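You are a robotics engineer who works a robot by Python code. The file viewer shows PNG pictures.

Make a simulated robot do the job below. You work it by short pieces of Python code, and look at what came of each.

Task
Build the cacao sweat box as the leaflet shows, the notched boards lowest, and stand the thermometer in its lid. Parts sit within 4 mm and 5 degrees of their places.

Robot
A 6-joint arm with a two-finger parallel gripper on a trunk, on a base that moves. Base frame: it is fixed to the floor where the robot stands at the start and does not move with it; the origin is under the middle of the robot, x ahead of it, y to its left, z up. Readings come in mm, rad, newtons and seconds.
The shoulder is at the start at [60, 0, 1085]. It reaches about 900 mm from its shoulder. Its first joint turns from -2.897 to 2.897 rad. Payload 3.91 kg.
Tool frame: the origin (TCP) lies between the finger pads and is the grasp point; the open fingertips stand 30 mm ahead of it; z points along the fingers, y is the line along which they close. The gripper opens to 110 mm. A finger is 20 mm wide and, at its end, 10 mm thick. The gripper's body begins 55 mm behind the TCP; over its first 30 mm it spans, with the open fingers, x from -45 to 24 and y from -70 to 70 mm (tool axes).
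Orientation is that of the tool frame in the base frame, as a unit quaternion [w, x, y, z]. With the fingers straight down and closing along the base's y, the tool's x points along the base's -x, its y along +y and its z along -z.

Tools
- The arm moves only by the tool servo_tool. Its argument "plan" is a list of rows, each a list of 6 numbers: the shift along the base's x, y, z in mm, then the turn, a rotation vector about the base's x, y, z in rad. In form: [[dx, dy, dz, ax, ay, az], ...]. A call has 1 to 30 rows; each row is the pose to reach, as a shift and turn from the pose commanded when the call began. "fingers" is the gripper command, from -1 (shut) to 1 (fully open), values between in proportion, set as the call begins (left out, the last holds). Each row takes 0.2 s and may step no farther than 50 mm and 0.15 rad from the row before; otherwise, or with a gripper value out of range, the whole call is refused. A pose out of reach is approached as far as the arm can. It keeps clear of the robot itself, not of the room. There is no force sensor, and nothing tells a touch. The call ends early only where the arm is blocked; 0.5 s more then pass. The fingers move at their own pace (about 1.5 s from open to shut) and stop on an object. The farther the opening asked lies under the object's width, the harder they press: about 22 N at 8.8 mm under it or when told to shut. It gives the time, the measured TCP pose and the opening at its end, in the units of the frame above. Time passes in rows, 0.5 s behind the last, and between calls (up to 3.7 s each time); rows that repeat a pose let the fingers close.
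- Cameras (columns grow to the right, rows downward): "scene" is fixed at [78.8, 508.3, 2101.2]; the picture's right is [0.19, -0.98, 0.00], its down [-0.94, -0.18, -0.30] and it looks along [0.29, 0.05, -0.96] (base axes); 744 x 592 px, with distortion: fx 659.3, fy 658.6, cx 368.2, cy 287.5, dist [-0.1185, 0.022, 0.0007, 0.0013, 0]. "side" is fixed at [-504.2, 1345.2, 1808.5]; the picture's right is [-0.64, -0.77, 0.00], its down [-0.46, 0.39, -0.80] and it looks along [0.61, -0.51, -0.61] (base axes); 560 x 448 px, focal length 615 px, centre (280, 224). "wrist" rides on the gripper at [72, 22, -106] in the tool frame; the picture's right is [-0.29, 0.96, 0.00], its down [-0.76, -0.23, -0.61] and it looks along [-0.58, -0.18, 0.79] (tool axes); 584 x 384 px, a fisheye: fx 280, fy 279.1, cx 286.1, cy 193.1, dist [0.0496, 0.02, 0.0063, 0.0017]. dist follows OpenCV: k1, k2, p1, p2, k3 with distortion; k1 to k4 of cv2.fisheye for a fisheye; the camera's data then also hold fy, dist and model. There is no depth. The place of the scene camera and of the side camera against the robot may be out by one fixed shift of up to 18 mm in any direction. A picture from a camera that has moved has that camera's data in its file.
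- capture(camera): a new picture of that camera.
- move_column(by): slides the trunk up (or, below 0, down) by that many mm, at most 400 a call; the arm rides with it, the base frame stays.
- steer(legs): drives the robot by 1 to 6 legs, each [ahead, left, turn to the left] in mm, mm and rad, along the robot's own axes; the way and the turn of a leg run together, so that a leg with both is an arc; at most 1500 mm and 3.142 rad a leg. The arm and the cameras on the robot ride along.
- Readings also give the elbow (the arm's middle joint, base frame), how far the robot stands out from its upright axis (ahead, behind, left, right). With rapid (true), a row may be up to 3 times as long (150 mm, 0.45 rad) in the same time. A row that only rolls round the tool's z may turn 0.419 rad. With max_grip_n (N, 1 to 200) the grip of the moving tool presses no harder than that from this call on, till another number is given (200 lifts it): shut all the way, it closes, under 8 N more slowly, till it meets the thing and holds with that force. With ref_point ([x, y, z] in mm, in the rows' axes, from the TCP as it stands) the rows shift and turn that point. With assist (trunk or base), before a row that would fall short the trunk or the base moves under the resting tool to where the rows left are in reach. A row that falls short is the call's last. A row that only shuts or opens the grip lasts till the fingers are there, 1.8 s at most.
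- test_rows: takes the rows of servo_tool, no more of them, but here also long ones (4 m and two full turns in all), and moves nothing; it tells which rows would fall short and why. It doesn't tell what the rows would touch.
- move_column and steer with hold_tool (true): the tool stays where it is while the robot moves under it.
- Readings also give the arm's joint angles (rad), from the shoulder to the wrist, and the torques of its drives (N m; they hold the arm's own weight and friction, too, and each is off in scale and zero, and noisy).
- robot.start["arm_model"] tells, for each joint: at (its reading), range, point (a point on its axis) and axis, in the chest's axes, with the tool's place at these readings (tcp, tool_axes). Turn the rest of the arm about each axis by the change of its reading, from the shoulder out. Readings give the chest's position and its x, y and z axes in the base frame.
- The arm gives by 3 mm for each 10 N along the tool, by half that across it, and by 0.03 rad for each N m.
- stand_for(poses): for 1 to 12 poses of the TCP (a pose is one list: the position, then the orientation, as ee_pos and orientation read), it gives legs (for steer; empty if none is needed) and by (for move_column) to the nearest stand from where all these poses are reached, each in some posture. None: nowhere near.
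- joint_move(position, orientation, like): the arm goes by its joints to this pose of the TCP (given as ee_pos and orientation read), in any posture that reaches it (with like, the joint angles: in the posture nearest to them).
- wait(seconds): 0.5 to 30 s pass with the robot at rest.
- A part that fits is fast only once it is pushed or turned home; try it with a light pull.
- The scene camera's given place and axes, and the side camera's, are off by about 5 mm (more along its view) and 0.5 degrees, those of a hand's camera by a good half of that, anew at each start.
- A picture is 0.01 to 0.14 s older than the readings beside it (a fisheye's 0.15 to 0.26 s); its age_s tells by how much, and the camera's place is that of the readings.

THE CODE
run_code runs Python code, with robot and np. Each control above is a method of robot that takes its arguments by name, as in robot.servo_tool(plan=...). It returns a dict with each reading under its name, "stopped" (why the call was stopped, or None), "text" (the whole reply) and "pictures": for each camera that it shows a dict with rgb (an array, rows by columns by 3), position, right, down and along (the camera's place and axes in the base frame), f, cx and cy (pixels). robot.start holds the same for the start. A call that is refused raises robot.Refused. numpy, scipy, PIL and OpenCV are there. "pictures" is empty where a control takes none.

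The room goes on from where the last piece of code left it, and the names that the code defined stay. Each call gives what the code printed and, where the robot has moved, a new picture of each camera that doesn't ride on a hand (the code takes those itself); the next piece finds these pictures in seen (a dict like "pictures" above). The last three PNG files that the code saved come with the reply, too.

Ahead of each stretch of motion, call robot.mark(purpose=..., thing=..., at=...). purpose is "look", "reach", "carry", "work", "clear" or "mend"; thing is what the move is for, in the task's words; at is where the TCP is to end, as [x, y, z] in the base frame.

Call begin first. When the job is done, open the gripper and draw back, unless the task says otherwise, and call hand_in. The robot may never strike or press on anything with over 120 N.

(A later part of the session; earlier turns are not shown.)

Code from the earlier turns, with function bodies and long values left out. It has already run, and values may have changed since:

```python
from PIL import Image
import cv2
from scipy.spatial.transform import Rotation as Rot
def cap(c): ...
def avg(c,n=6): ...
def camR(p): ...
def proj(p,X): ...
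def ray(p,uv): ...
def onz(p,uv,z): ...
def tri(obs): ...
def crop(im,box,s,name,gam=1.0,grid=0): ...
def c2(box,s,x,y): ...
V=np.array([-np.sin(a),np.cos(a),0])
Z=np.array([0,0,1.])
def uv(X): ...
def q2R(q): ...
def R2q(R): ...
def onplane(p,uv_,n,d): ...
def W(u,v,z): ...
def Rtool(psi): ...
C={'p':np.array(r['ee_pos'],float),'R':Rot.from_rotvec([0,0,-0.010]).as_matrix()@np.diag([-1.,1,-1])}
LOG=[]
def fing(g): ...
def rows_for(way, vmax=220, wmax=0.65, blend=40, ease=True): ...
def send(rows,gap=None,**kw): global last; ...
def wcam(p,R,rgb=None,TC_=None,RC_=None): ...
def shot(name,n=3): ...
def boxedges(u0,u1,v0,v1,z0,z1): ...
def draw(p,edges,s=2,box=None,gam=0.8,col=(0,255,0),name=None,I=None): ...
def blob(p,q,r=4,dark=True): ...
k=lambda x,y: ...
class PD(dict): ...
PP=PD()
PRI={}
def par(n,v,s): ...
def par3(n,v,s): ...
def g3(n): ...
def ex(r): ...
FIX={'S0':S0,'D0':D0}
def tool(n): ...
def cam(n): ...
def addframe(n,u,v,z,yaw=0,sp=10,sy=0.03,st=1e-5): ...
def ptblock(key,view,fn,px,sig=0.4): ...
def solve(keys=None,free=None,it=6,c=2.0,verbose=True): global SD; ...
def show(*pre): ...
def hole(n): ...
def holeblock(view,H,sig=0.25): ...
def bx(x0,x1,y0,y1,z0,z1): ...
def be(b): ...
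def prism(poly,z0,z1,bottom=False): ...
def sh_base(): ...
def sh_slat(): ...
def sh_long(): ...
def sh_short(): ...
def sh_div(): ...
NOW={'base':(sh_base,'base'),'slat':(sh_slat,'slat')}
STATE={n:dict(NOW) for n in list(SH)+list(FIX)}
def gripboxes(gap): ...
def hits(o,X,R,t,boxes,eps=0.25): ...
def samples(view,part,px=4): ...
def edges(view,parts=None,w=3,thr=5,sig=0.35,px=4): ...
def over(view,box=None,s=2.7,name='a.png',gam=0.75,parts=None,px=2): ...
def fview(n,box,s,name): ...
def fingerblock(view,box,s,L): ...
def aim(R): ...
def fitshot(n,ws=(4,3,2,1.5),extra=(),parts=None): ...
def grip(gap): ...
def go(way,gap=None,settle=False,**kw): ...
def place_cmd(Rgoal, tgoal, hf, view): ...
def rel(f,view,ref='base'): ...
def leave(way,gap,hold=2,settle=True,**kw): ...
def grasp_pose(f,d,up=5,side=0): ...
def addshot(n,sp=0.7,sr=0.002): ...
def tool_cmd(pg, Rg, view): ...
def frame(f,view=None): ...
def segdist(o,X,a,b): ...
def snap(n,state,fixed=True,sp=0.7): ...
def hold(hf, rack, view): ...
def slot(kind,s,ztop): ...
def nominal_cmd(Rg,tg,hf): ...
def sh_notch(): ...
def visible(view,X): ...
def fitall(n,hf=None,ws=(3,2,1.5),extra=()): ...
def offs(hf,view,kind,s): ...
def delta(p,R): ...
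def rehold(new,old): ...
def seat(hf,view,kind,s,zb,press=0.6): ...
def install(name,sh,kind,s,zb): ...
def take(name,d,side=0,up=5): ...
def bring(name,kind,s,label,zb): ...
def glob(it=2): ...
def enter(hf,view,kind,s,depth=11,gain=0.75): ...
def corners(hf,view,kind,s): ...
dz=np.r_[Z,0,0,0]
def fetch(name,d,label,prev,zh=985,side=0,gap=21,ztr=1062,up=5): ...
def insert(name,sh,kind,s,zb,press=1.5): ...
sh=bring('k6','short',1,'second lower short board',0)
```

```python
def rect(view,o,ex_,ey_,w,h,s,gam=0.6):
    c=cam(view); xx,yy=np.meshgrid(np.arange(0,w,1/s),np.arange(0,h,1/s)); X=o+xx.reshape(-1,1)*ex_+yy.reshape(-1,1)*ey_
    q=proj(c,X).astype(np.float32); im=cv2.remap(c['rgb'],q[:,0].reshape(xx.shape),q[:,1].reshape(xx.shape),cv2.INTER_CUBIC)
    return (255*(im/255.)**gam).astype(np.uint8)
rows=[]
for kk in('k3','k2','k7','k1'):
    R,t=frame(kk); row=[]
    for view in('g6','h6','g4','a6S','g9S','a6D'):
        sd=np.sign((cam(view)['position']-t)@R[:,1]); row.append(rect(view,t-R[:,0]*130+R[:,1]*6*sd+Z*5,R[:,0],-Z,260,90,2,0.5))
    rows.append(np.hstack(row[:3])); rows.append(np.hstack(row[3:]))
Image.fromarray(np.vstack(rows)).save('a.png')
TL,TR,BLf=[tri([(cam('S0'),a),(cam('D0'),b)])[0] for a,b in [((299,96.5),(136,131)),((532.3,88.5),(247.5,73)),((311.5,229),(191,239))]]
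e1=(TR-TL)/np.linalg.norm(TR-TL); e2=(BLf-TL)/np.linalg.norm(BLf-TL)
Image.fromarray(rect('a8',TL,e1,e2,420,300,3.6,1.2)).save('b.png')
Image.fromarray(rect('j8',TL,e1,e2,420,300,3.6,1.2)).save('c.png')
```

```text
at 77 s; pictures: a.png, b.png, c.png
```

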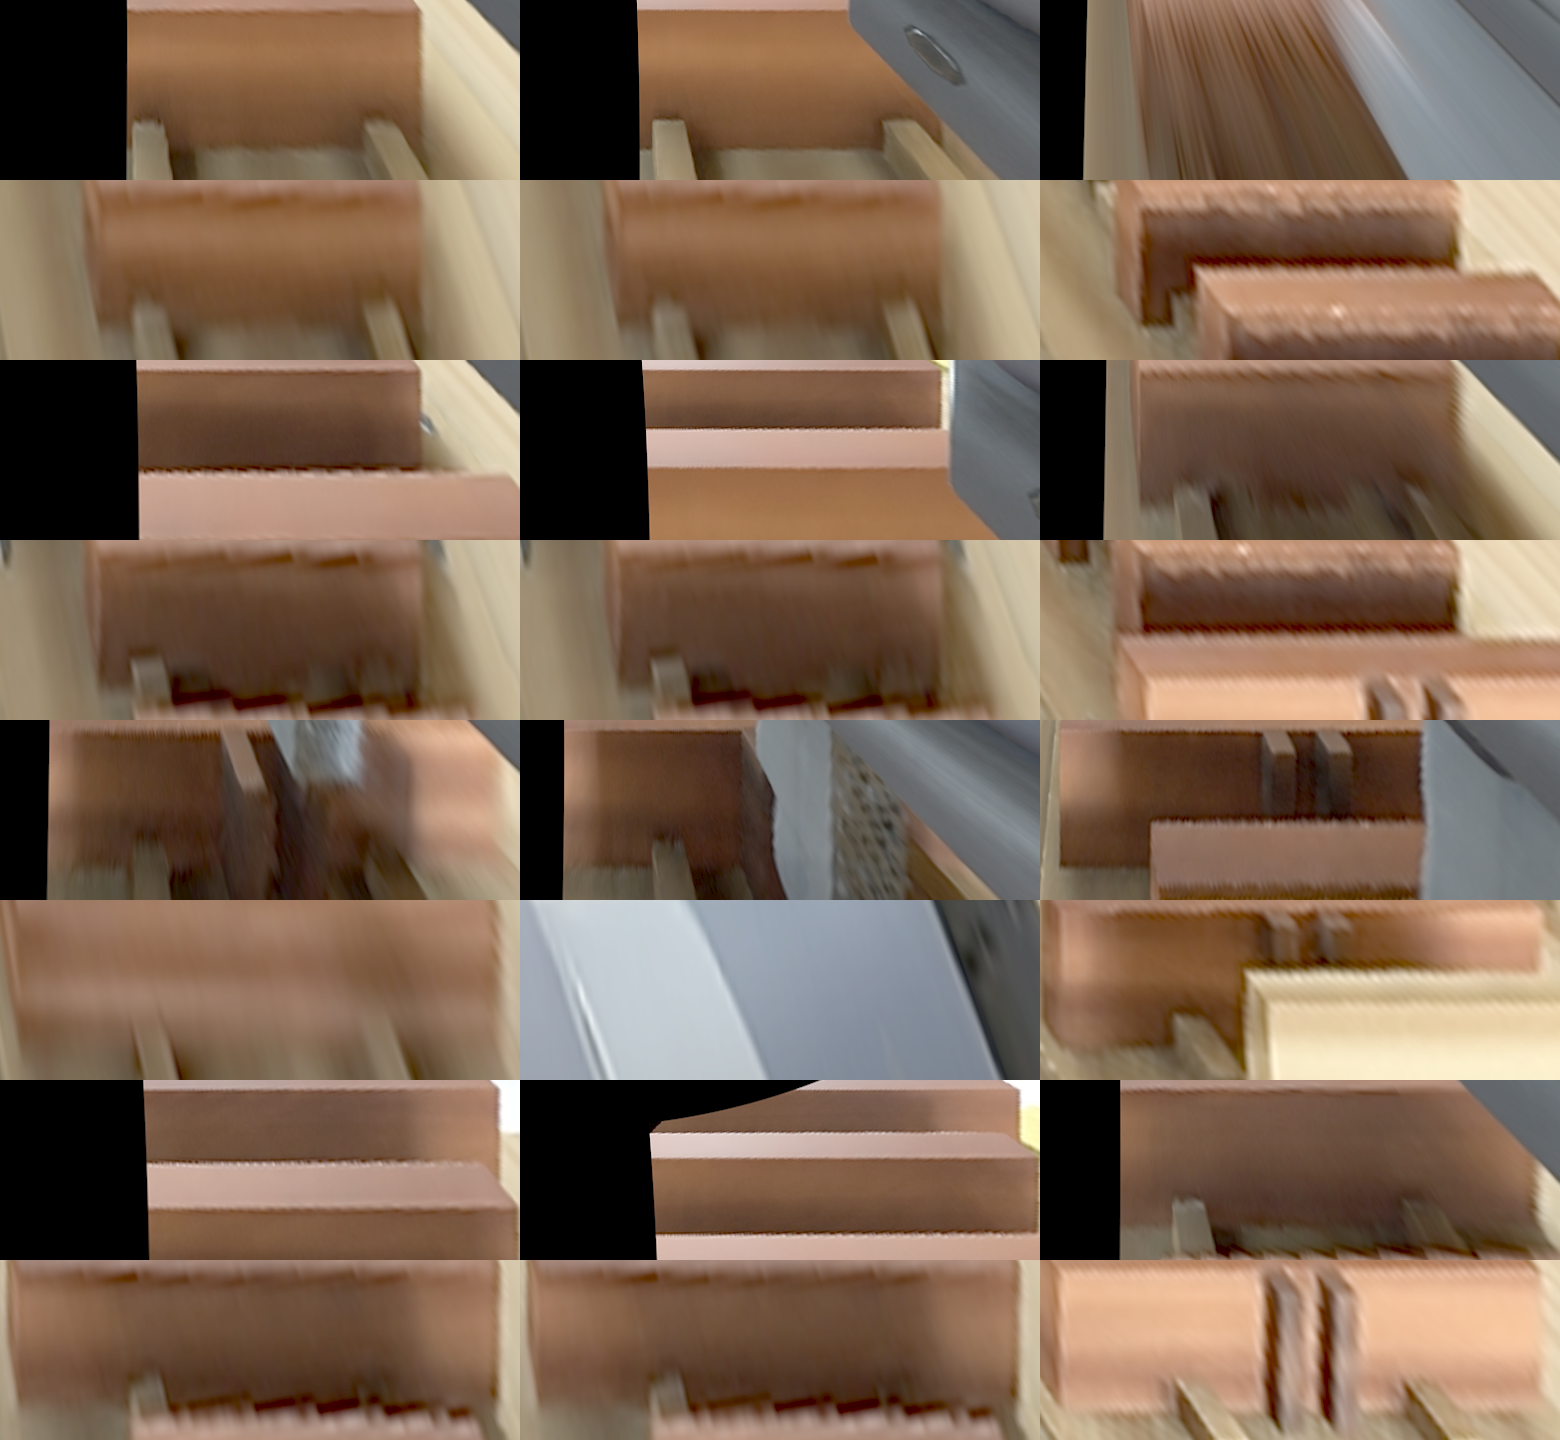

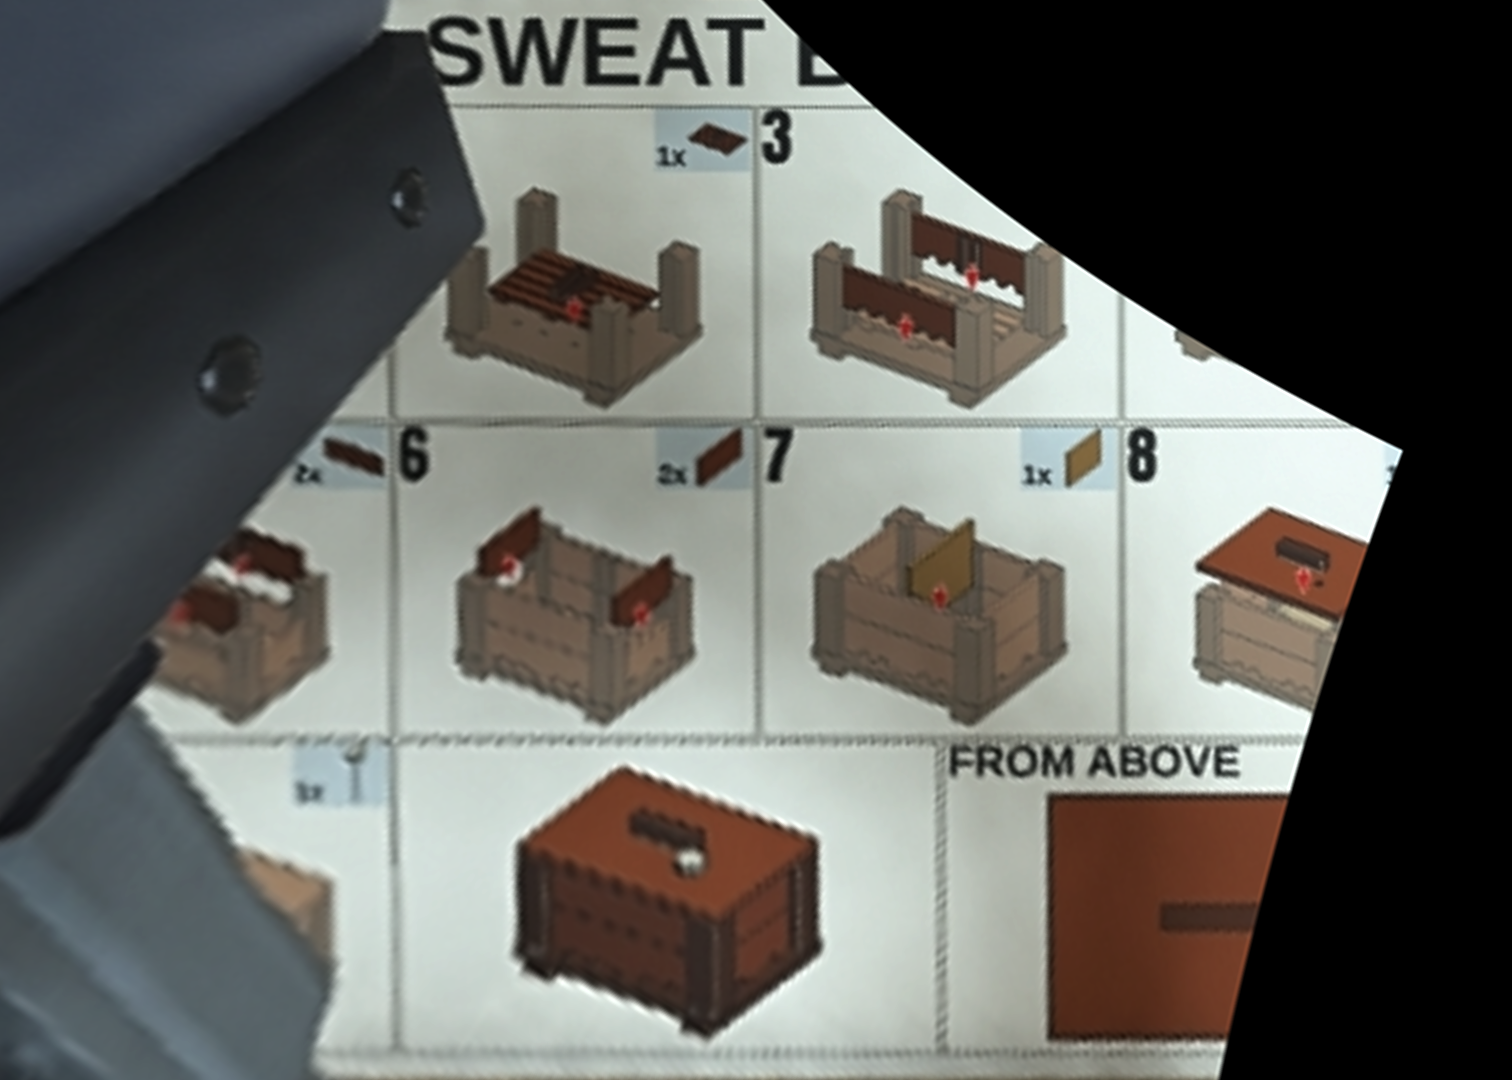

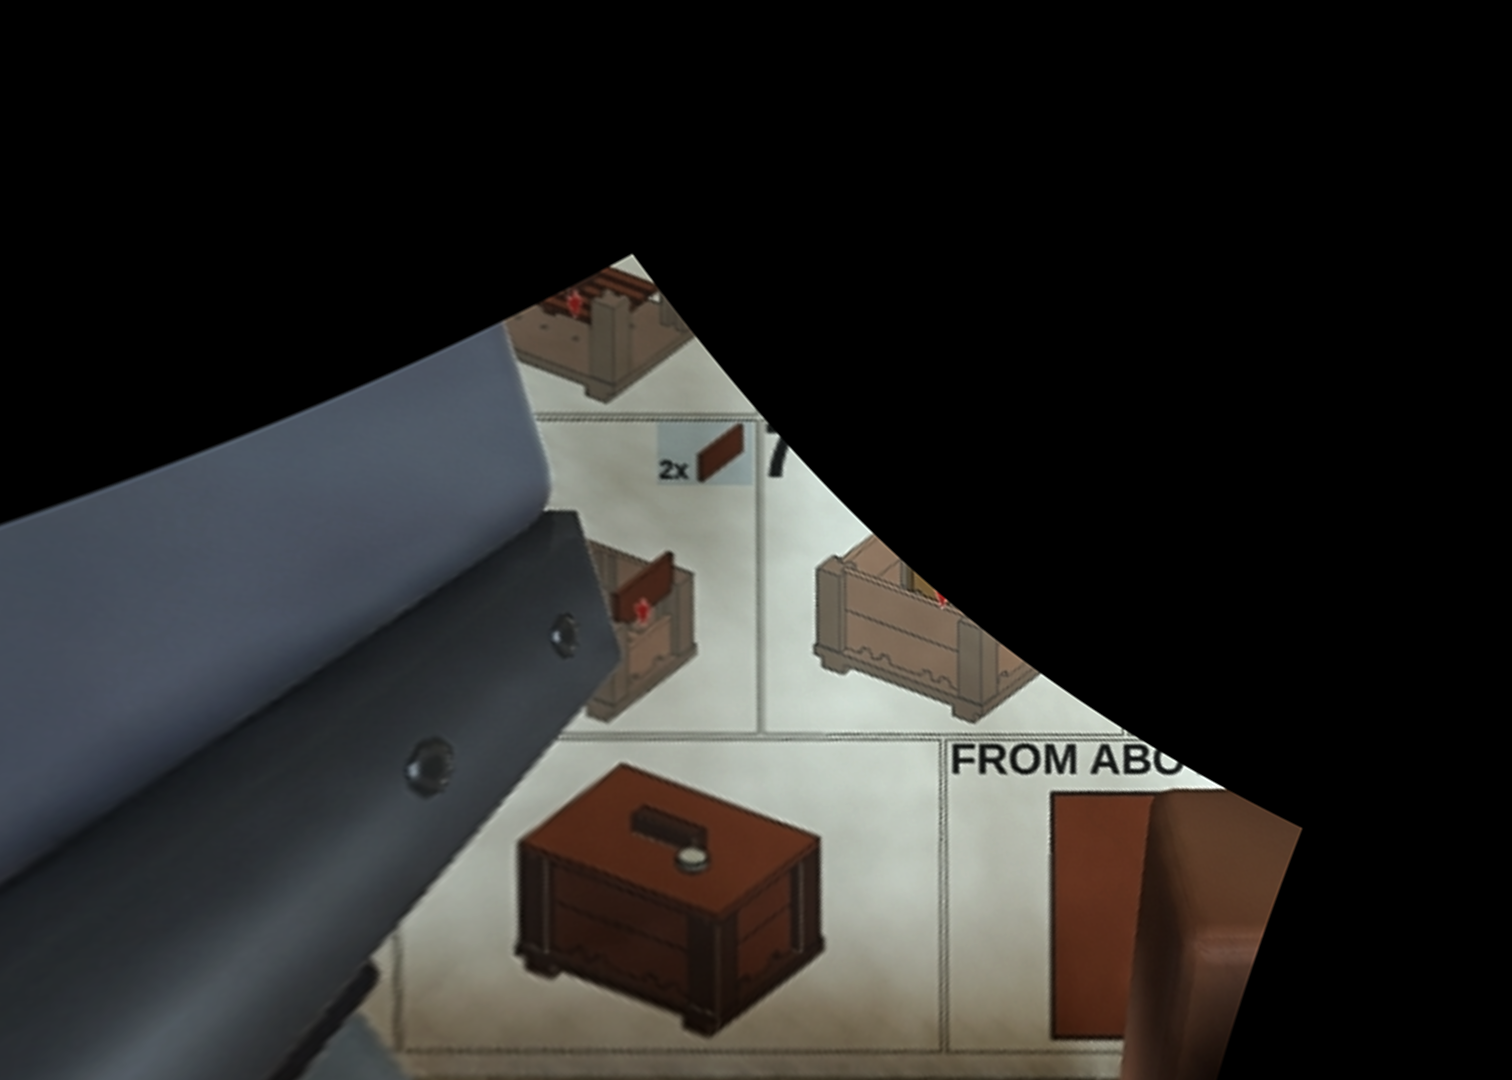

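```python
def sh_snotch():
    E,Bx=sh_short(); L=PP['Ls']; t=PP['Lt']/2; h=PP['Lh']
    keep=~((abs(E[:,0,2]+h)<1e-9)&(abs(E[:,1,2]+h)<1e-9)&(abs(E[:,0,0]-E[:,1,0])>100))
    X=[[(a,y,-h),(b,y,-h)] for y in(t,-t) for a,b in[(-L,-48),(48,L),(-22,22)]]
    return np.concatenate([E[keep],np.array(X)]),Bx
NOW['k2']=(sh_snotch,'k2'); sh=sh_snotch
for v_ in('a6','a6S','a6D'): STATE[v_]['k6']=(sh,'H6'); STATE[v_]['k2']=NOW['k2']
fitall('a6','H6',ws=(1.5,1.5)); offs('H6','a6','short',1)
insert('k6',sh,'short',1,0)
```

```text
n 1074 median|r| 0.44
n 1072 median|r| 0.43
a6_p0=0.45(0.15)  a6_p1=-0.63(0.14)  a6_p2=0.25(0.09)  a6_r0=-2.55(0.39)  a6_r1=-1.60(0.77)  a6_r2=1.35(0.36)
H6_t0=13.76(0.32)  H6_t1=-0.04(0.12)  H6_t2=-8.65(0.41)  H6_a0=8.25(1.92)  H6_a1=-5.29(5.39)  H6_a2=2.97(1.85)
bottom corners (along, across, above floor): [  0.28  -0.62 148.04] [  0.28   0.07 148.25] mrad [ 5.7  -1.31  4.3 ]
correction [-0.15  0.52 -3.96] [-3.42  0.66 -3.23]
t 78.9 cmd uvz [ 513.55  532.8  1083.15] read-cmd [0.85 0.63 3.15] mrad [-0.1  -1.8   4.23] gap 11.5 stopped None
i6 cam-cmd [-2.72  0.21  2.58] rot mrad [ 0.95 -0.78  2.97]
n 1085 median|r| 0.46
i6_p0=-0.18(0.13)  i6_p1=-0.33(0.12)  i6_p2=1.05(0.08)  i6_r0=1.13(0.37)  i6_r1=-0.95(0.74)  i6_r2=4.46(0.33)
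I6_t0=13.67(0.52)  I6_t1=-0.13(0.13)  I6_t2=-8.65(0.50)  I6_a0=10.41(1.94)  I6_a1=-13.15(7.78)  I6_a2=4.62(1.99)
bottom corners (along, across, above floor): [ -0.16   0.15 129.34] [ -0.17   1.09 130.61] mrad [ 8.14 -7.86  5.84]
to go [   0.77    0.09 -131.37] [-8.12  7.89 -5.84]
t 81.2 cmd uvz [514.02 532.85 951.78] read-cmd [0.33 1.21 3.22] mrad [ 5.02 -4.54  7.5 ] gap 11.5 stopped None
j6 cam-cmd [-2.05  0.12  4.32] rot mrad [ 3.45 -4.23  6.47]
n 901 median|r| 0.5
j6_p0=0.13(0.03)  j6_p1=0.54(0.04)  j6_p2=3.25(0.05)  j6_r0=2.41(0.27)  j6_r1=-5.50(0.37)  j6_r2=6.30(0.25)
J6_t0=13.68(1.00)  J6_t1=-0.20(0.14)  J6_t2=-8.56(0.63)  J6_a0=9.74(2.78)  J6_a1=-25.40(13.51)  J6_a2=5.04(2.54)
bottom corners (along, across, above floor): [ 1.47  0.76 -0.7 ] [1.43 1.5  2.51] mrad [  3.86 -19.95   4.63]
[[0.91, -16.81, 1.01, -8.4, 0.19, 0.15, -0.11], [0.47, -17.14, 0.8, -8.21, 0.21, 0.11, 0.04], [0.74, -14.58, 0.49, -4.02, 0.05, -0.02, 0.01]]
at 81 s; pictures: scene, side, a.png
```

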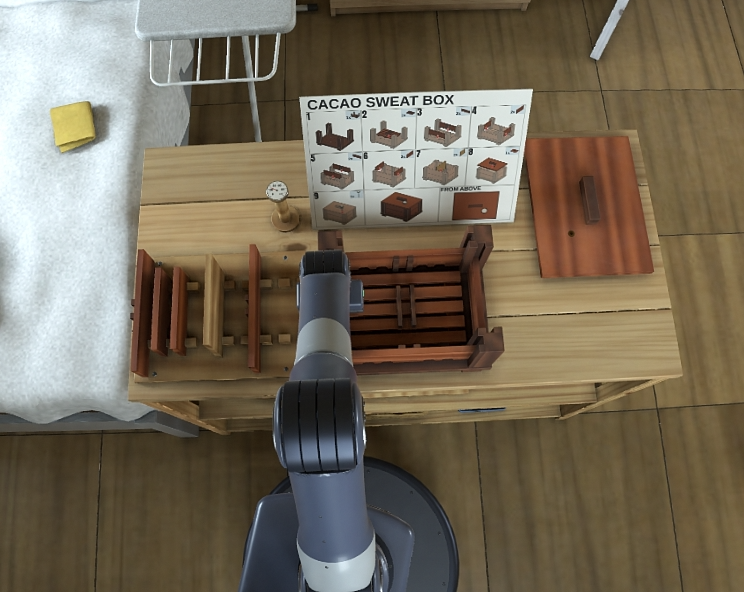

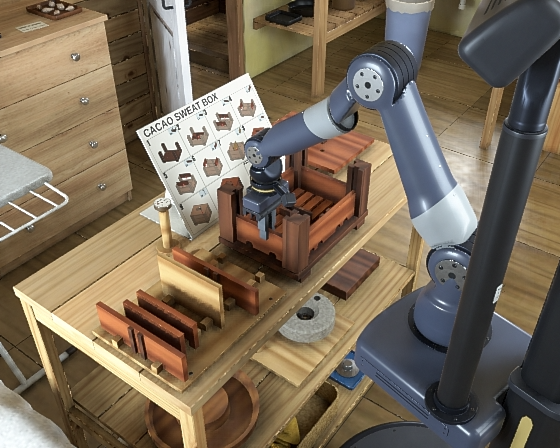

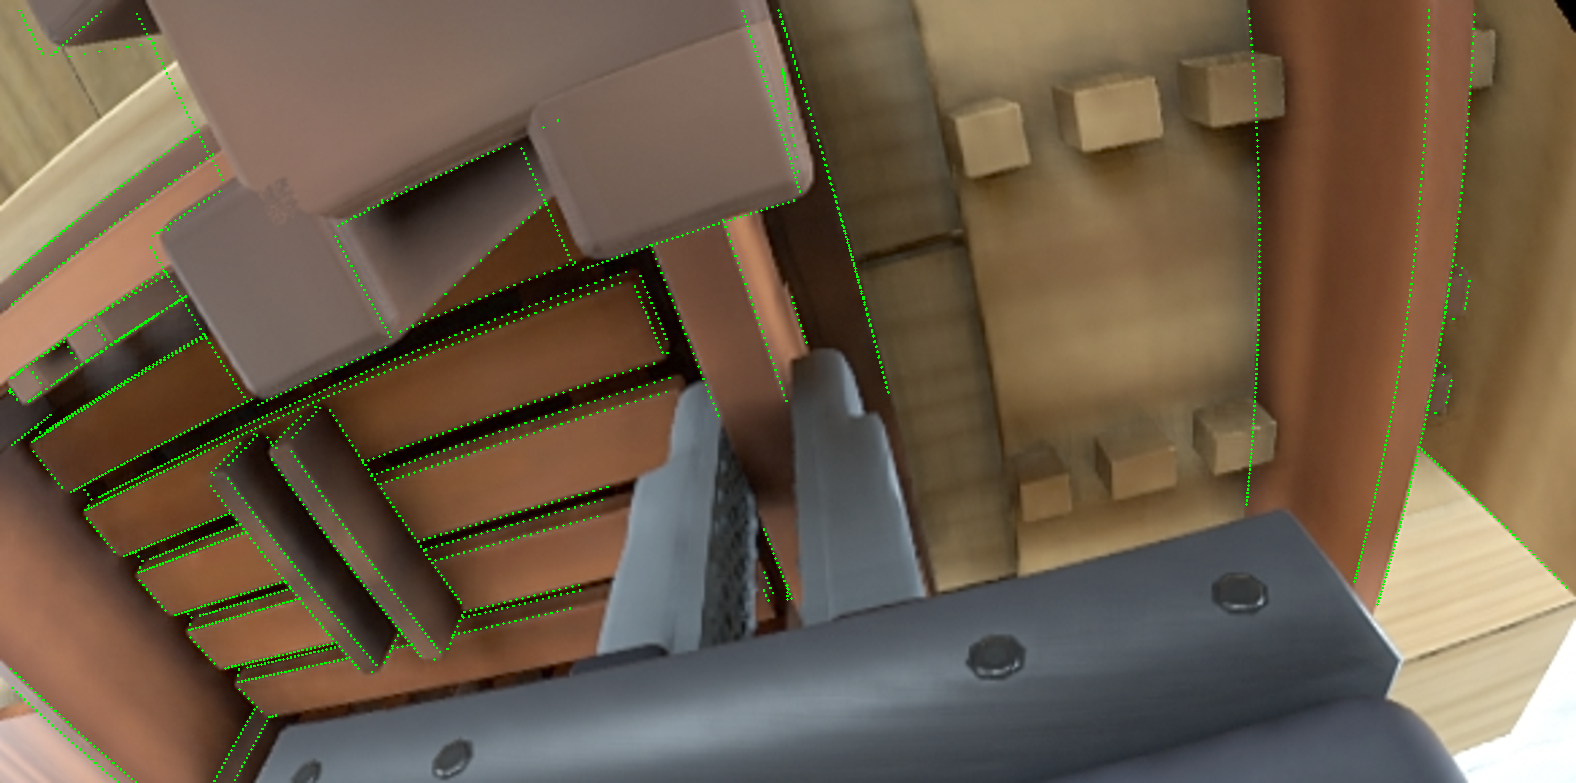

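```python
install('k6',sh_snotch,'short',1,0)
g,Rg=grasp_pose('Bk9',12); p0=C['p'].copy()
robot.mark(purpose='mend',thing='plain short board set lowest by mistake',at=g.tolist())
leave([(np.r_[p0[:2],1022],C['R'],25),(np.r_[g[:2],1018],Rg,20),(np.r_[g[:2],996],Rg)],gap=21)
snap('m9',NOW); fitall('m9',None,extra=('Bk6','Bk9')); over('m9')
R,p=tool('m9'); print('tool vs grasp',uv(p-g),uv(Rot.from_matrix(R@Rg.T).as_rotvec())*1000)
# has the base moved?  compare fixed-camera pictures with the start
def moved(v0,v1,box):
    a=cv2.cvtColor(FIX[v0]['rgb'],cv2.COLOR_RGB2GRAY)[box[1]:box[3],box[0]:box[2]].astype(np.float32); b=cv2.cvtColor(FIX[v1]['rgb'],cv2.COLOR_RGB2GRAY)[box[1]:box[3],box[0]:box[2]].astype(np.float32)
    M=np.eye(2,3,dtype=np.float32); cc,M=cv2.findTransformECC(a,b,M,cv2.MOTION_TRANSLATION,(3,100,1e-5),None,3); return round(cc,3),M[:,2]
print(moved('S0','m9S',(312,224,348,244)),moved('S0','m9S',(312,352,345,382)))
```

```text
t 85.2 cmd uvz [514.96 262.29 996.  ] read-cmd [-1.38  1.81  1.8 ] mrad [-4.21 -1.52  3.26] gap 21.1 stopped None
m9 cam-cmd [-1.28  0.03  1.9 ] rot mrad [-5.33  2.19  2.29]
n 1022 median|r| 0.37
m9_p0=-0.26(0.05)  m9_p1=-0.55(0.06)  m9_p2=0.48(0.14)  m9_r0=-3.69(0.66)  m9_r1=-0.28(0.58)  m9_r2=4.55(0.36)
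Bk6_t0=0.17(1.16)  Bk6_t1=135.70(0.25)  Bk6_t2=70.59(0.42)  Bk6_a0=-1.52(7.34)  Bk6_a1=2.68(7.95)  Bk6_a2=-0.48(5.43)
Bk9_t0=-0.00(1.20)  Bk9_t1=-135.01(0.14)  Bk9_t2=69.88(0.62)  Bk9_a0=7.98(2.36)  Bk9_a1=-0.86(9.03)  Bk9_a2=1.06(2.50)
tool vs grasp [-0.26 -0.55 45.  ] [-3.69 -0.28  4.55]
(0.835, array([ 0.1 , -0.27], dtype=float32)) (0.951, array([0.  , 0.15], dtype=float32))
at 85 s; pictures: scene, side, a.png
```

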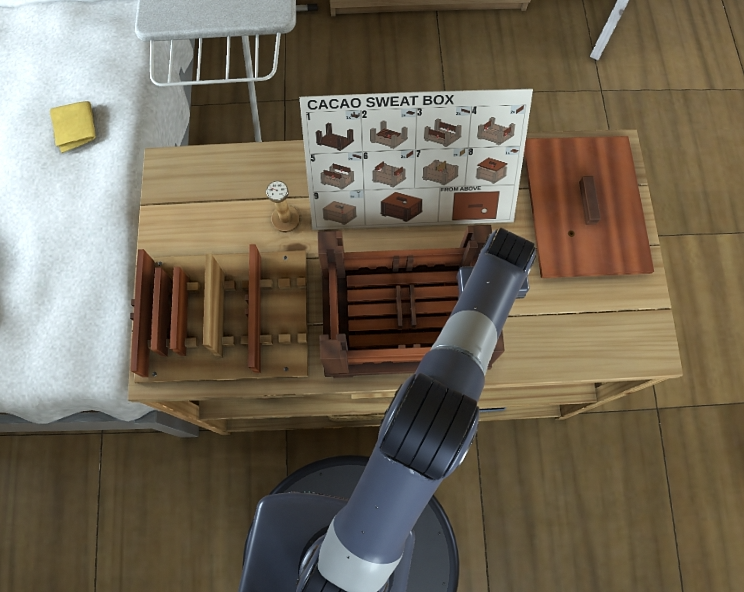

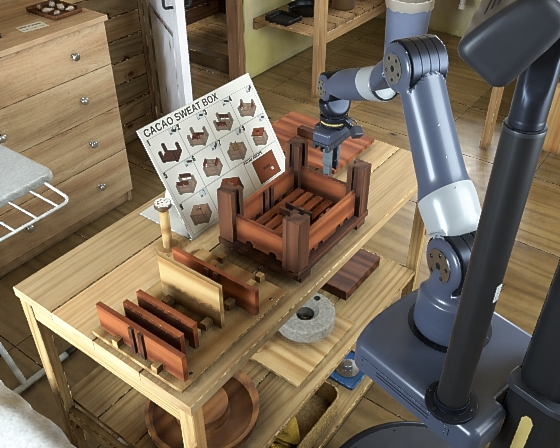

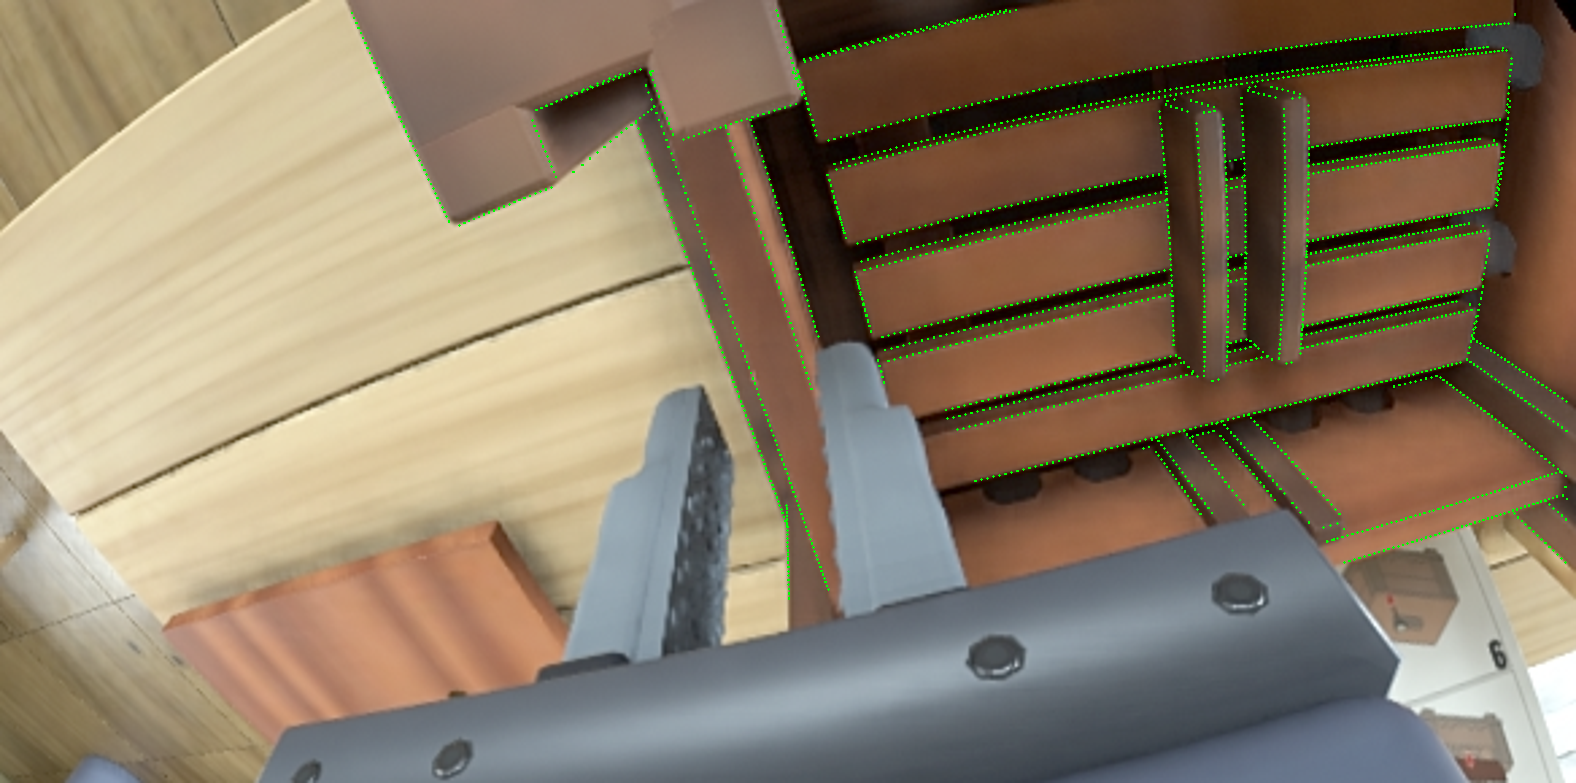

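```python
for n,v,s in [('Rp',37,0.3),('Rg',13.6,1),('Ri',50,3),('Ro',64,3),('Rh',14,3),('Re',14,3)]: par(n,v,s)
def sh_rack():
    p,g=PP['Rp'],PP['Rg']/2; Bx=[]
    for s in(1,-1):
        Bx.append(bx(s*PP['Ri'],s*PP['Ro'],-g-PP['Re'],-g,0,PP['Rh']))
        for i in range(8): Bx.append(bx(s*PP['Ri'],s*PP['Ro'],i*p+g,(i+1)*p-g,0,PP['Rh']))
    return np.concatenate([be(b) for b in Bx]),Bx
addframe('rack',PP['k9_t0'],PP['k9_t1'],PP['k9_t2']-PP['Lh'],sp=[2,1,0.7],sy=0.01); PP['rack_a2']=-0.003
NOW['rack']=(sh_rack,'rack'); rv=('j6','a6','i6','g6','g9','h9')
for v_ in rv: STATE[v_]['rack']=NOW['rack']
for w in(3,2,1.5):
    for v_ in rv: edges(v_,w=w,parts=['rack'],px=3)
    solve(keys=lambda k:len(k)>2 and k[2]=='rack',free=lambda q:q.startswith(('rack','R')),it=3)
show('R','rack','k9'); over('j6',(320,0,584,220),6,'b.png',px=1)
g,Rg=grasp_pose('Bk9',12); p,R=tool_cmd(g,Rg,'m9')
go([(p,R)],vmax=120); r=grip(0); assert 9.5<r['finger_gap']<13.5
snap('n9',NOW,fixed=False); fitshot('n9',(3,2,1.5),parts=[q for q in NOW if q!='k9']); hold('N9','Bk9','n9'); del NOW['k9']
PRI['N9_t0']=(PP['N9_t0'],1.5)
Rr,tr=frame('rack'); p,R=nominal_cmd(Rr,tr+Z*(PP['Rh']+PP['Lh']+7),'N9')
robot.mark(purpose='mend',thing='plain short board, back into the rack',at=(p-Z*21).tolist())
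p0=C['p'].copy()
go([(np.r_[p0[:2],1115],C['R'],18),(np.r_[p[:2],1112],R,30),(p,R)],settle=True,vmax=200)
snap('o9',dict(NOW,k9=(sh_short,'N9'))); fitall('o9','N9'); print(rel('N9','o9','rack')); over('o9')
```

```text
n 557 median|r| 0.34
n 656 median|r| 0.36
n 652 median|r| 0.36
Rp=36.99(0.03)  Rg=14.20(0.10)  Ri=48.92(0.07)  Ro=64.80(0.08)  Rh=17.15(0.32)  Re=13.43(0.26)
rack_t0=542.67(0.09)  rack_t1=614.13(0.07)  rack_t2=851.46(0.31)  rack_a2=-3.03(0.62)
k9_t0=542.39(0.00)  k9_t1=614.20(0.00)  k9_t2=920.93(0.00)  k9_a0=2.01(0.00)  k9_a1=-1.53(0.00)  k9_a2=-2.64(0.00)
t 86.3 cmd uvz [515.21 262.7  950.56] read-cmd [-0.39  1.   -0.06] mrad [ 4.49  0.77 -1.7 ] gap 21.1 stopped None
t 86.9 cmd uvz [515.21 262.7  950.56] read-cmd [-0.48  0.62  0.44] mrad [ 2.74  2.99 -1.7 ] gap 11.5 stopped None
n9 cam-cmd [-2.49  0.5   1.24] rot mrad [ 1.22  4.36 -2.38]
n 835 median|r| 0.43
n9_p0=-0.73(0.03)  n9_p1=-0.24(0.03)  n9_p2=0.39(0.05)  n9_r0=0.46(0.41)  n9_r1=2.72(0.36)  n9_r2=-0.65(0.33)
N9 [12.49 -0.27 -4.87] [ 3.86 -3.85  5.22]
t 91.7 cmd uvz [530.19 614.17 949.88] read-cmd [0.11 1.5  0.82] mrad [-1.52  0.36  5.23] gap 11.4 stopped None
o9 cam-cmd [-2.67  1.03  2.24] rot mrad [0.18 1.61 3.81]
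n 1028 median|r| 0.57
o9_p0=-0.28(0.06)  o9_p1=1.60(0.06)  o9_p2=0.05(0.05)  o9_r0=1.07(0.35)  o9_r1=0.43(0.66)  o9_r2=4.89(0.26)
N9_t0=12.79(0.58)  N9_t1=-0.10(0.13)  N9_t2=-4.64(0.46)  N9_a0=-2.94(2.00)  N9_a1=-3.73(7.77)  N9_a2=1.96(2.06)
(array([ 0.01,  1.57, 93.78]), array([-1.87,  0.55,  6.85]))
at 92 s; pictures: scene, side, b.png, a.png
```

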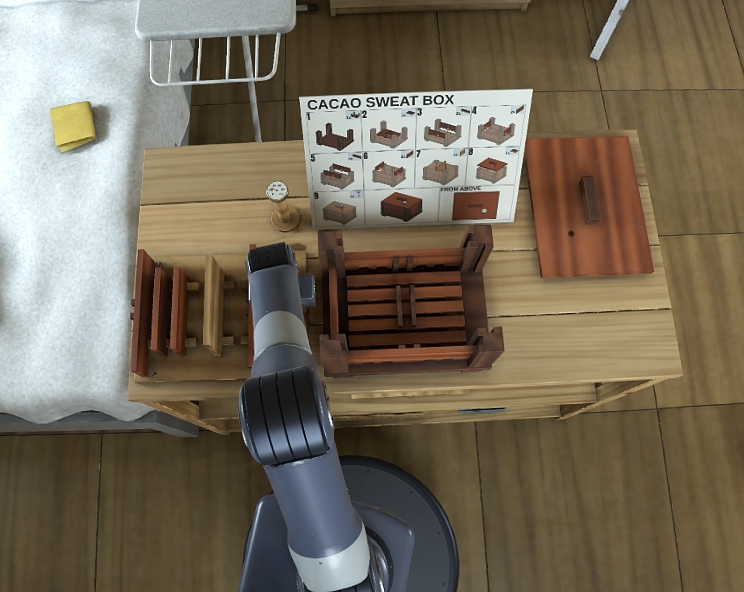

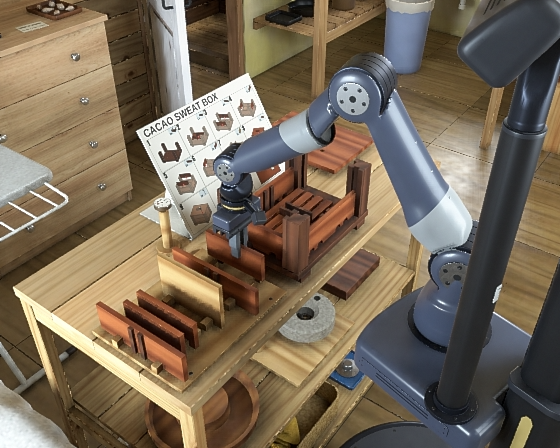

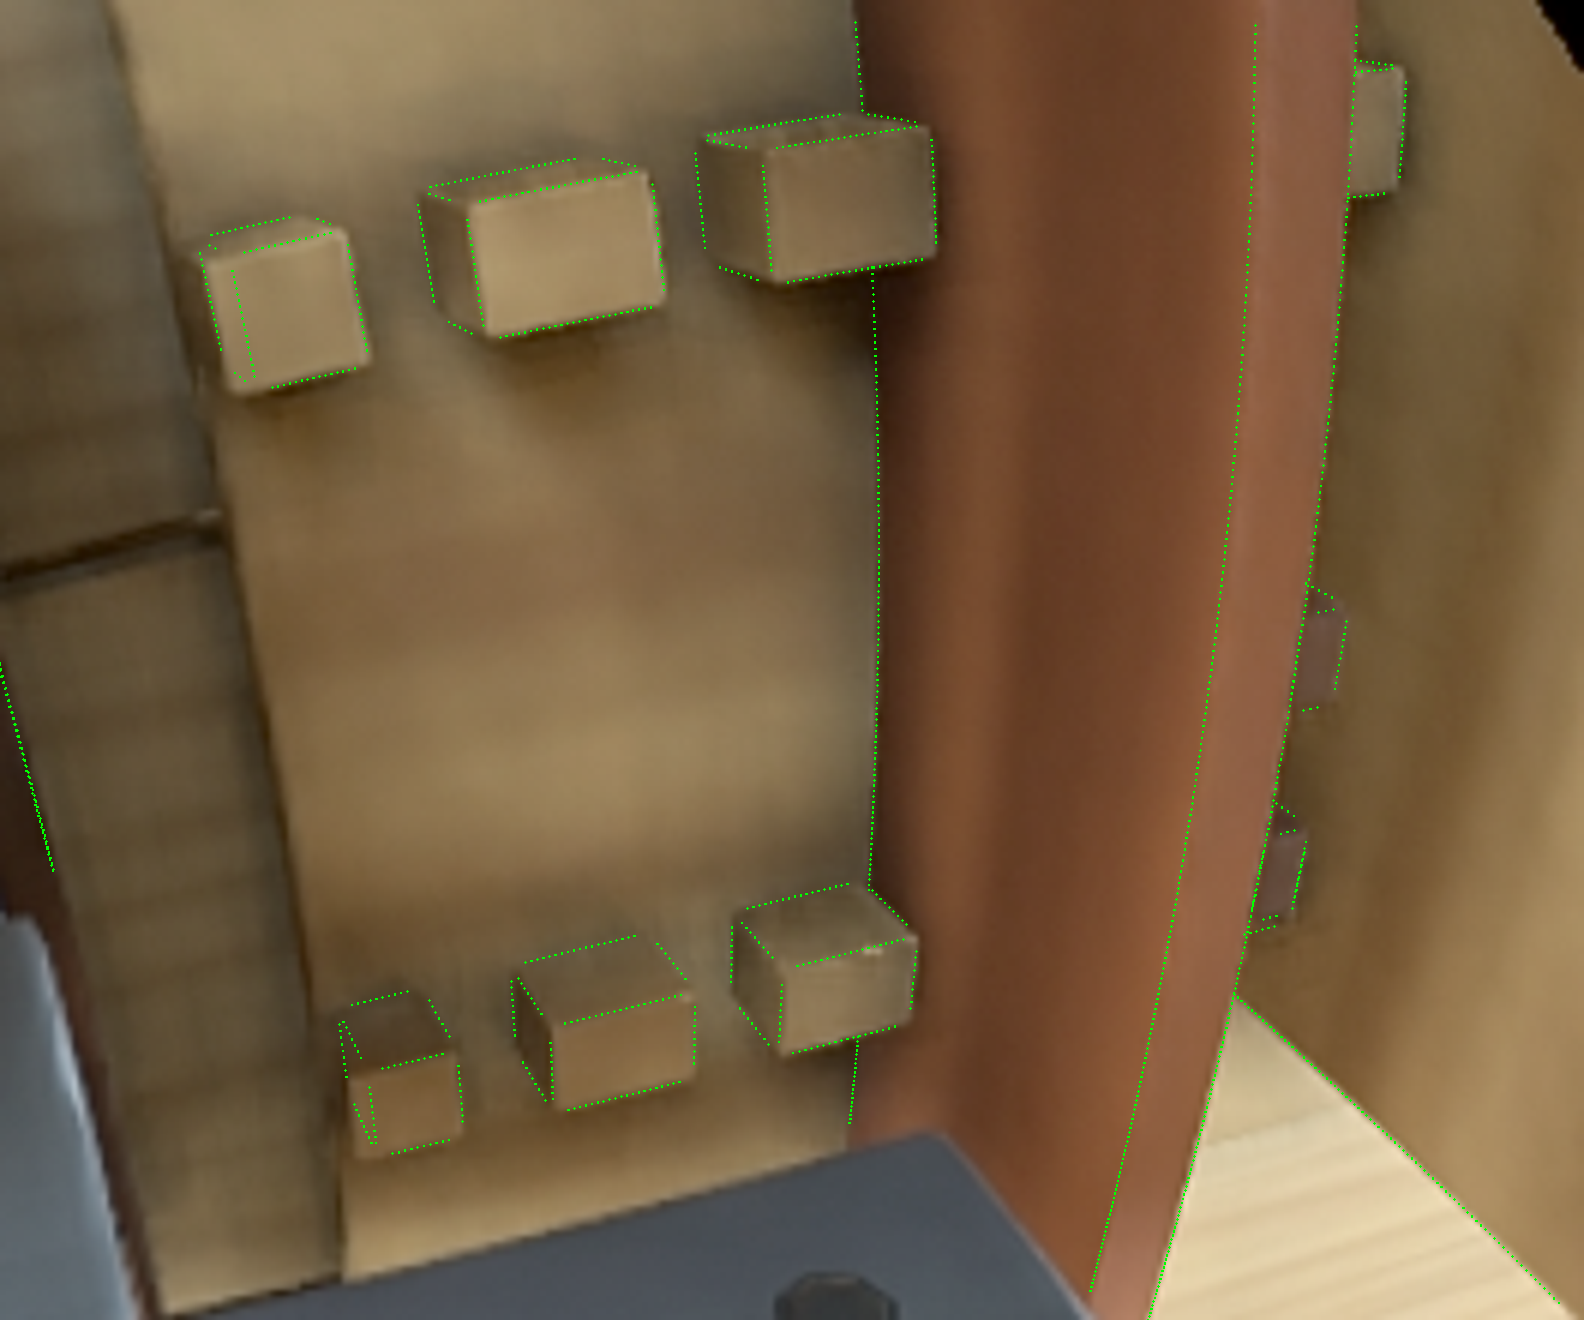

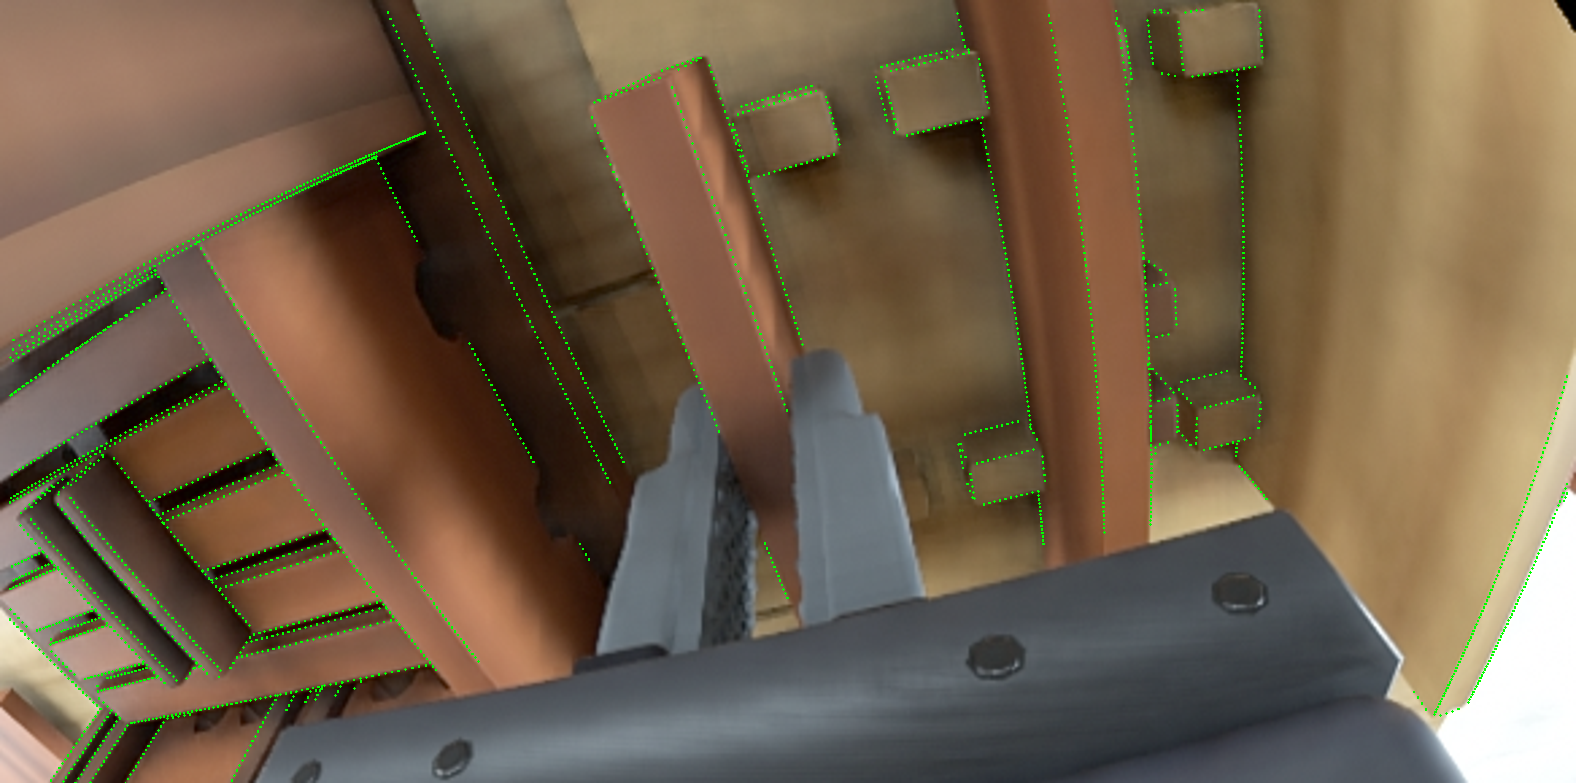

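```python
d=np.r_[-1.2*V,0,0,-0.0055]
send([d-dz*1,d-dz*3,d-dz*8,d-dz*14,d-dz*20,d-dz*25,d-dz*25.3,d-dz*25.3])
rehold('P9','N9'); snap('p9',dict(NOW,k9=(sh_short,'P9'))); fitall('p9','P9'); print(rel('P9','p9','rack')); over('p9')
```

```text
t 93.4 cmd uvz [530.19 612.97 924.58] read-cmd [0.72 0.92 0.52] mrad [2.67 1.87 0.56] gap 11.4 stopped None
p9 cam-cmd [-1.33  1.49  2.64] rot mrad [-0.57  0.21 -0.4 ]
n 903 median|r| 0.49
p9_p0=0.21(0.04)  p9_p1=1.07(0.05)  p9_p2=0.43(0.04)  p9_r0=1.41(0.36)  p9_r1=0.43(0.60)  p9_r2=1.69(0.24)
P9_t0=12.73(0.34)  P9_t1=0.06(0.14)  P9_t2=-4.40(0.71)  P9_a0=-2.71(2.20)  P9_a1=-3.26(7.86)  P9_a2=0.61(1.96)
(array([ 0.44, -0.11, 69.1 ]), array([-1.3 ,  1.03, -3.2 ]))
at 93 s; pictures: scene, side, a.png
```

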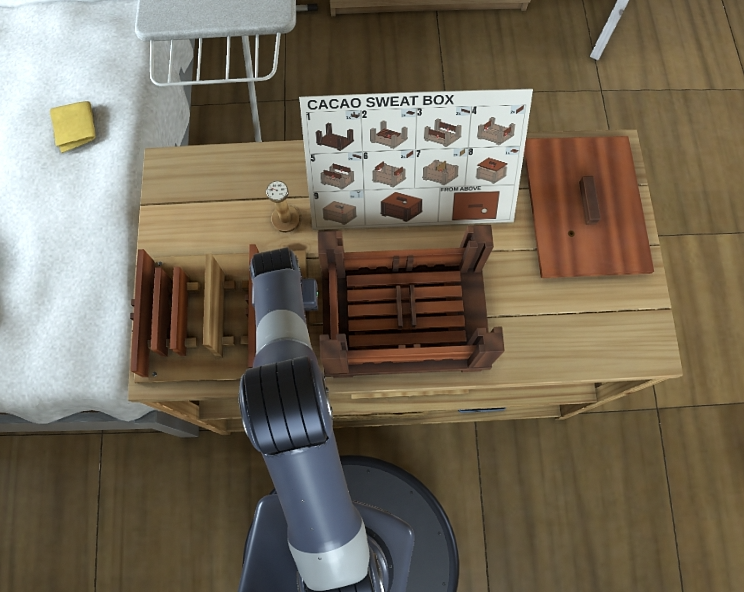

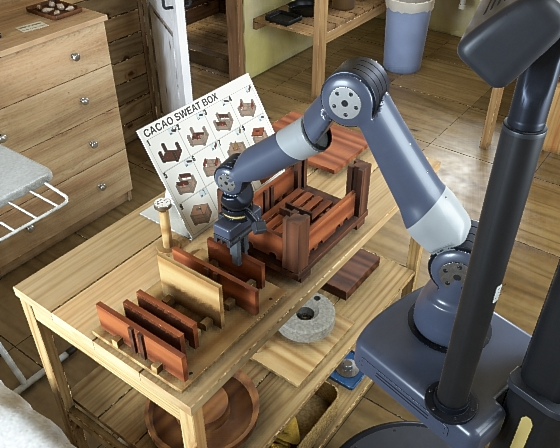

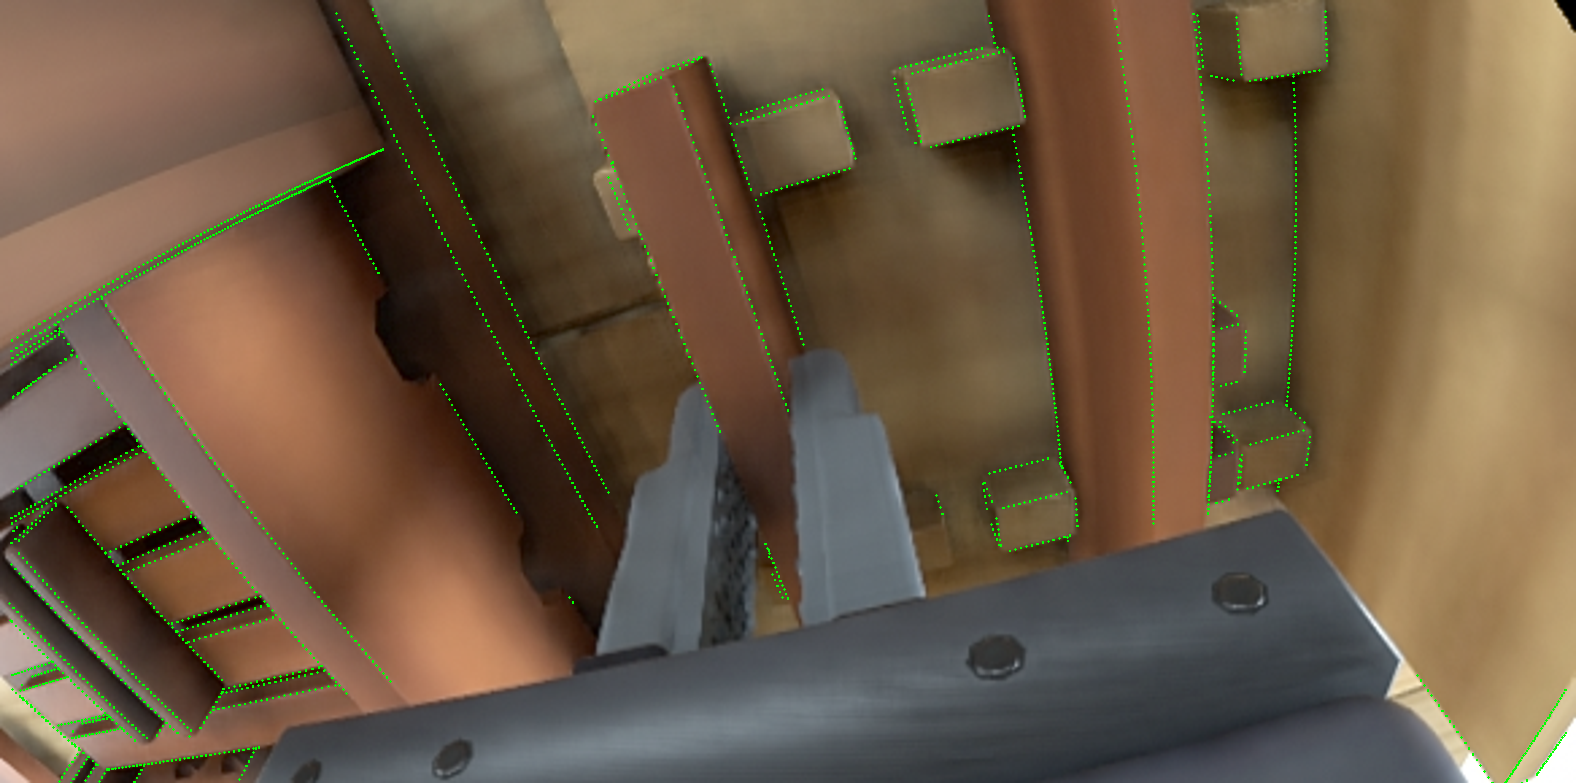

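```python
R_,t_=frame('P9','p9'); t_=uv(t_); addframe('k0',t_[0],t_[1],920.9,sp=[1.5,0.7,0.5],sy=0.008,st=0.01); PP['k0_a2']=-0.004; NOW['k0']=(sh_short,'k0')
def fetch(name,d,label,extra=(),zh=985,side=0,gap=21,ztr=1062,up=5):
    g,Rg=grasp_pose(name,d,up,side); p0=C['p'].copy(); zt=max(ztr,p0[2]+45)
    robot.mark(purpose='reach',thing=label,at=g.tolist())
    leave([(np.r_[p0[:2],zt+6],C['R'],45),(np.r_[g[:2],max(zh+30,min(zt,1062)-8)],Rg,35),(np.r_[g[:2],zh],Rg)],gap=gap)
    n='g'+name[1:]; snap(n,NOW); fitall(n,None,extra=extra); over(n)
    R,p=tool(n); print('tool vs grasp',uv(p-g),uv(Rot.from_matrix(R@Rg.T).as_rotvec())*1000)
fetch('k2',12,'second notched short board',extra=('k0_',),ztr=1035)
```

```text
t 96.9 cmd uvz [531.24 873.19 985.  ] read-cmd [-0.01  2.64  1.8 ] mrad [-4.21 -1.52  3.55] gap 21.5 stopped None
g2 cam-cmd [-1.71  0.64  2.6 ] rot mrad [-4.28  1.88  3.33]
n 847 median|r| 0.44
g2_p0=0.03(0.14)  g2_p1=1.54(0.06)  g2_p2=2.05(0.11)  g2_r0=-3.21(0.61)  g2_r1=0.54(1.00)  g2_r2=4.43(0.44)
k0_t0=543.80(0.37)  k0_t1=613.91(0.20)  k0_t2=920.77(0.19)  k0_a0=-5.76(5.92)  k0_a1=-0.92(3.89)  k0_a2=-5.21(3.56)
tool vs grasp [ 0.03  1.54 60.85] [-3.21  0.54  4.43]
at 97 s; pictures: scene, side, a.png
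```

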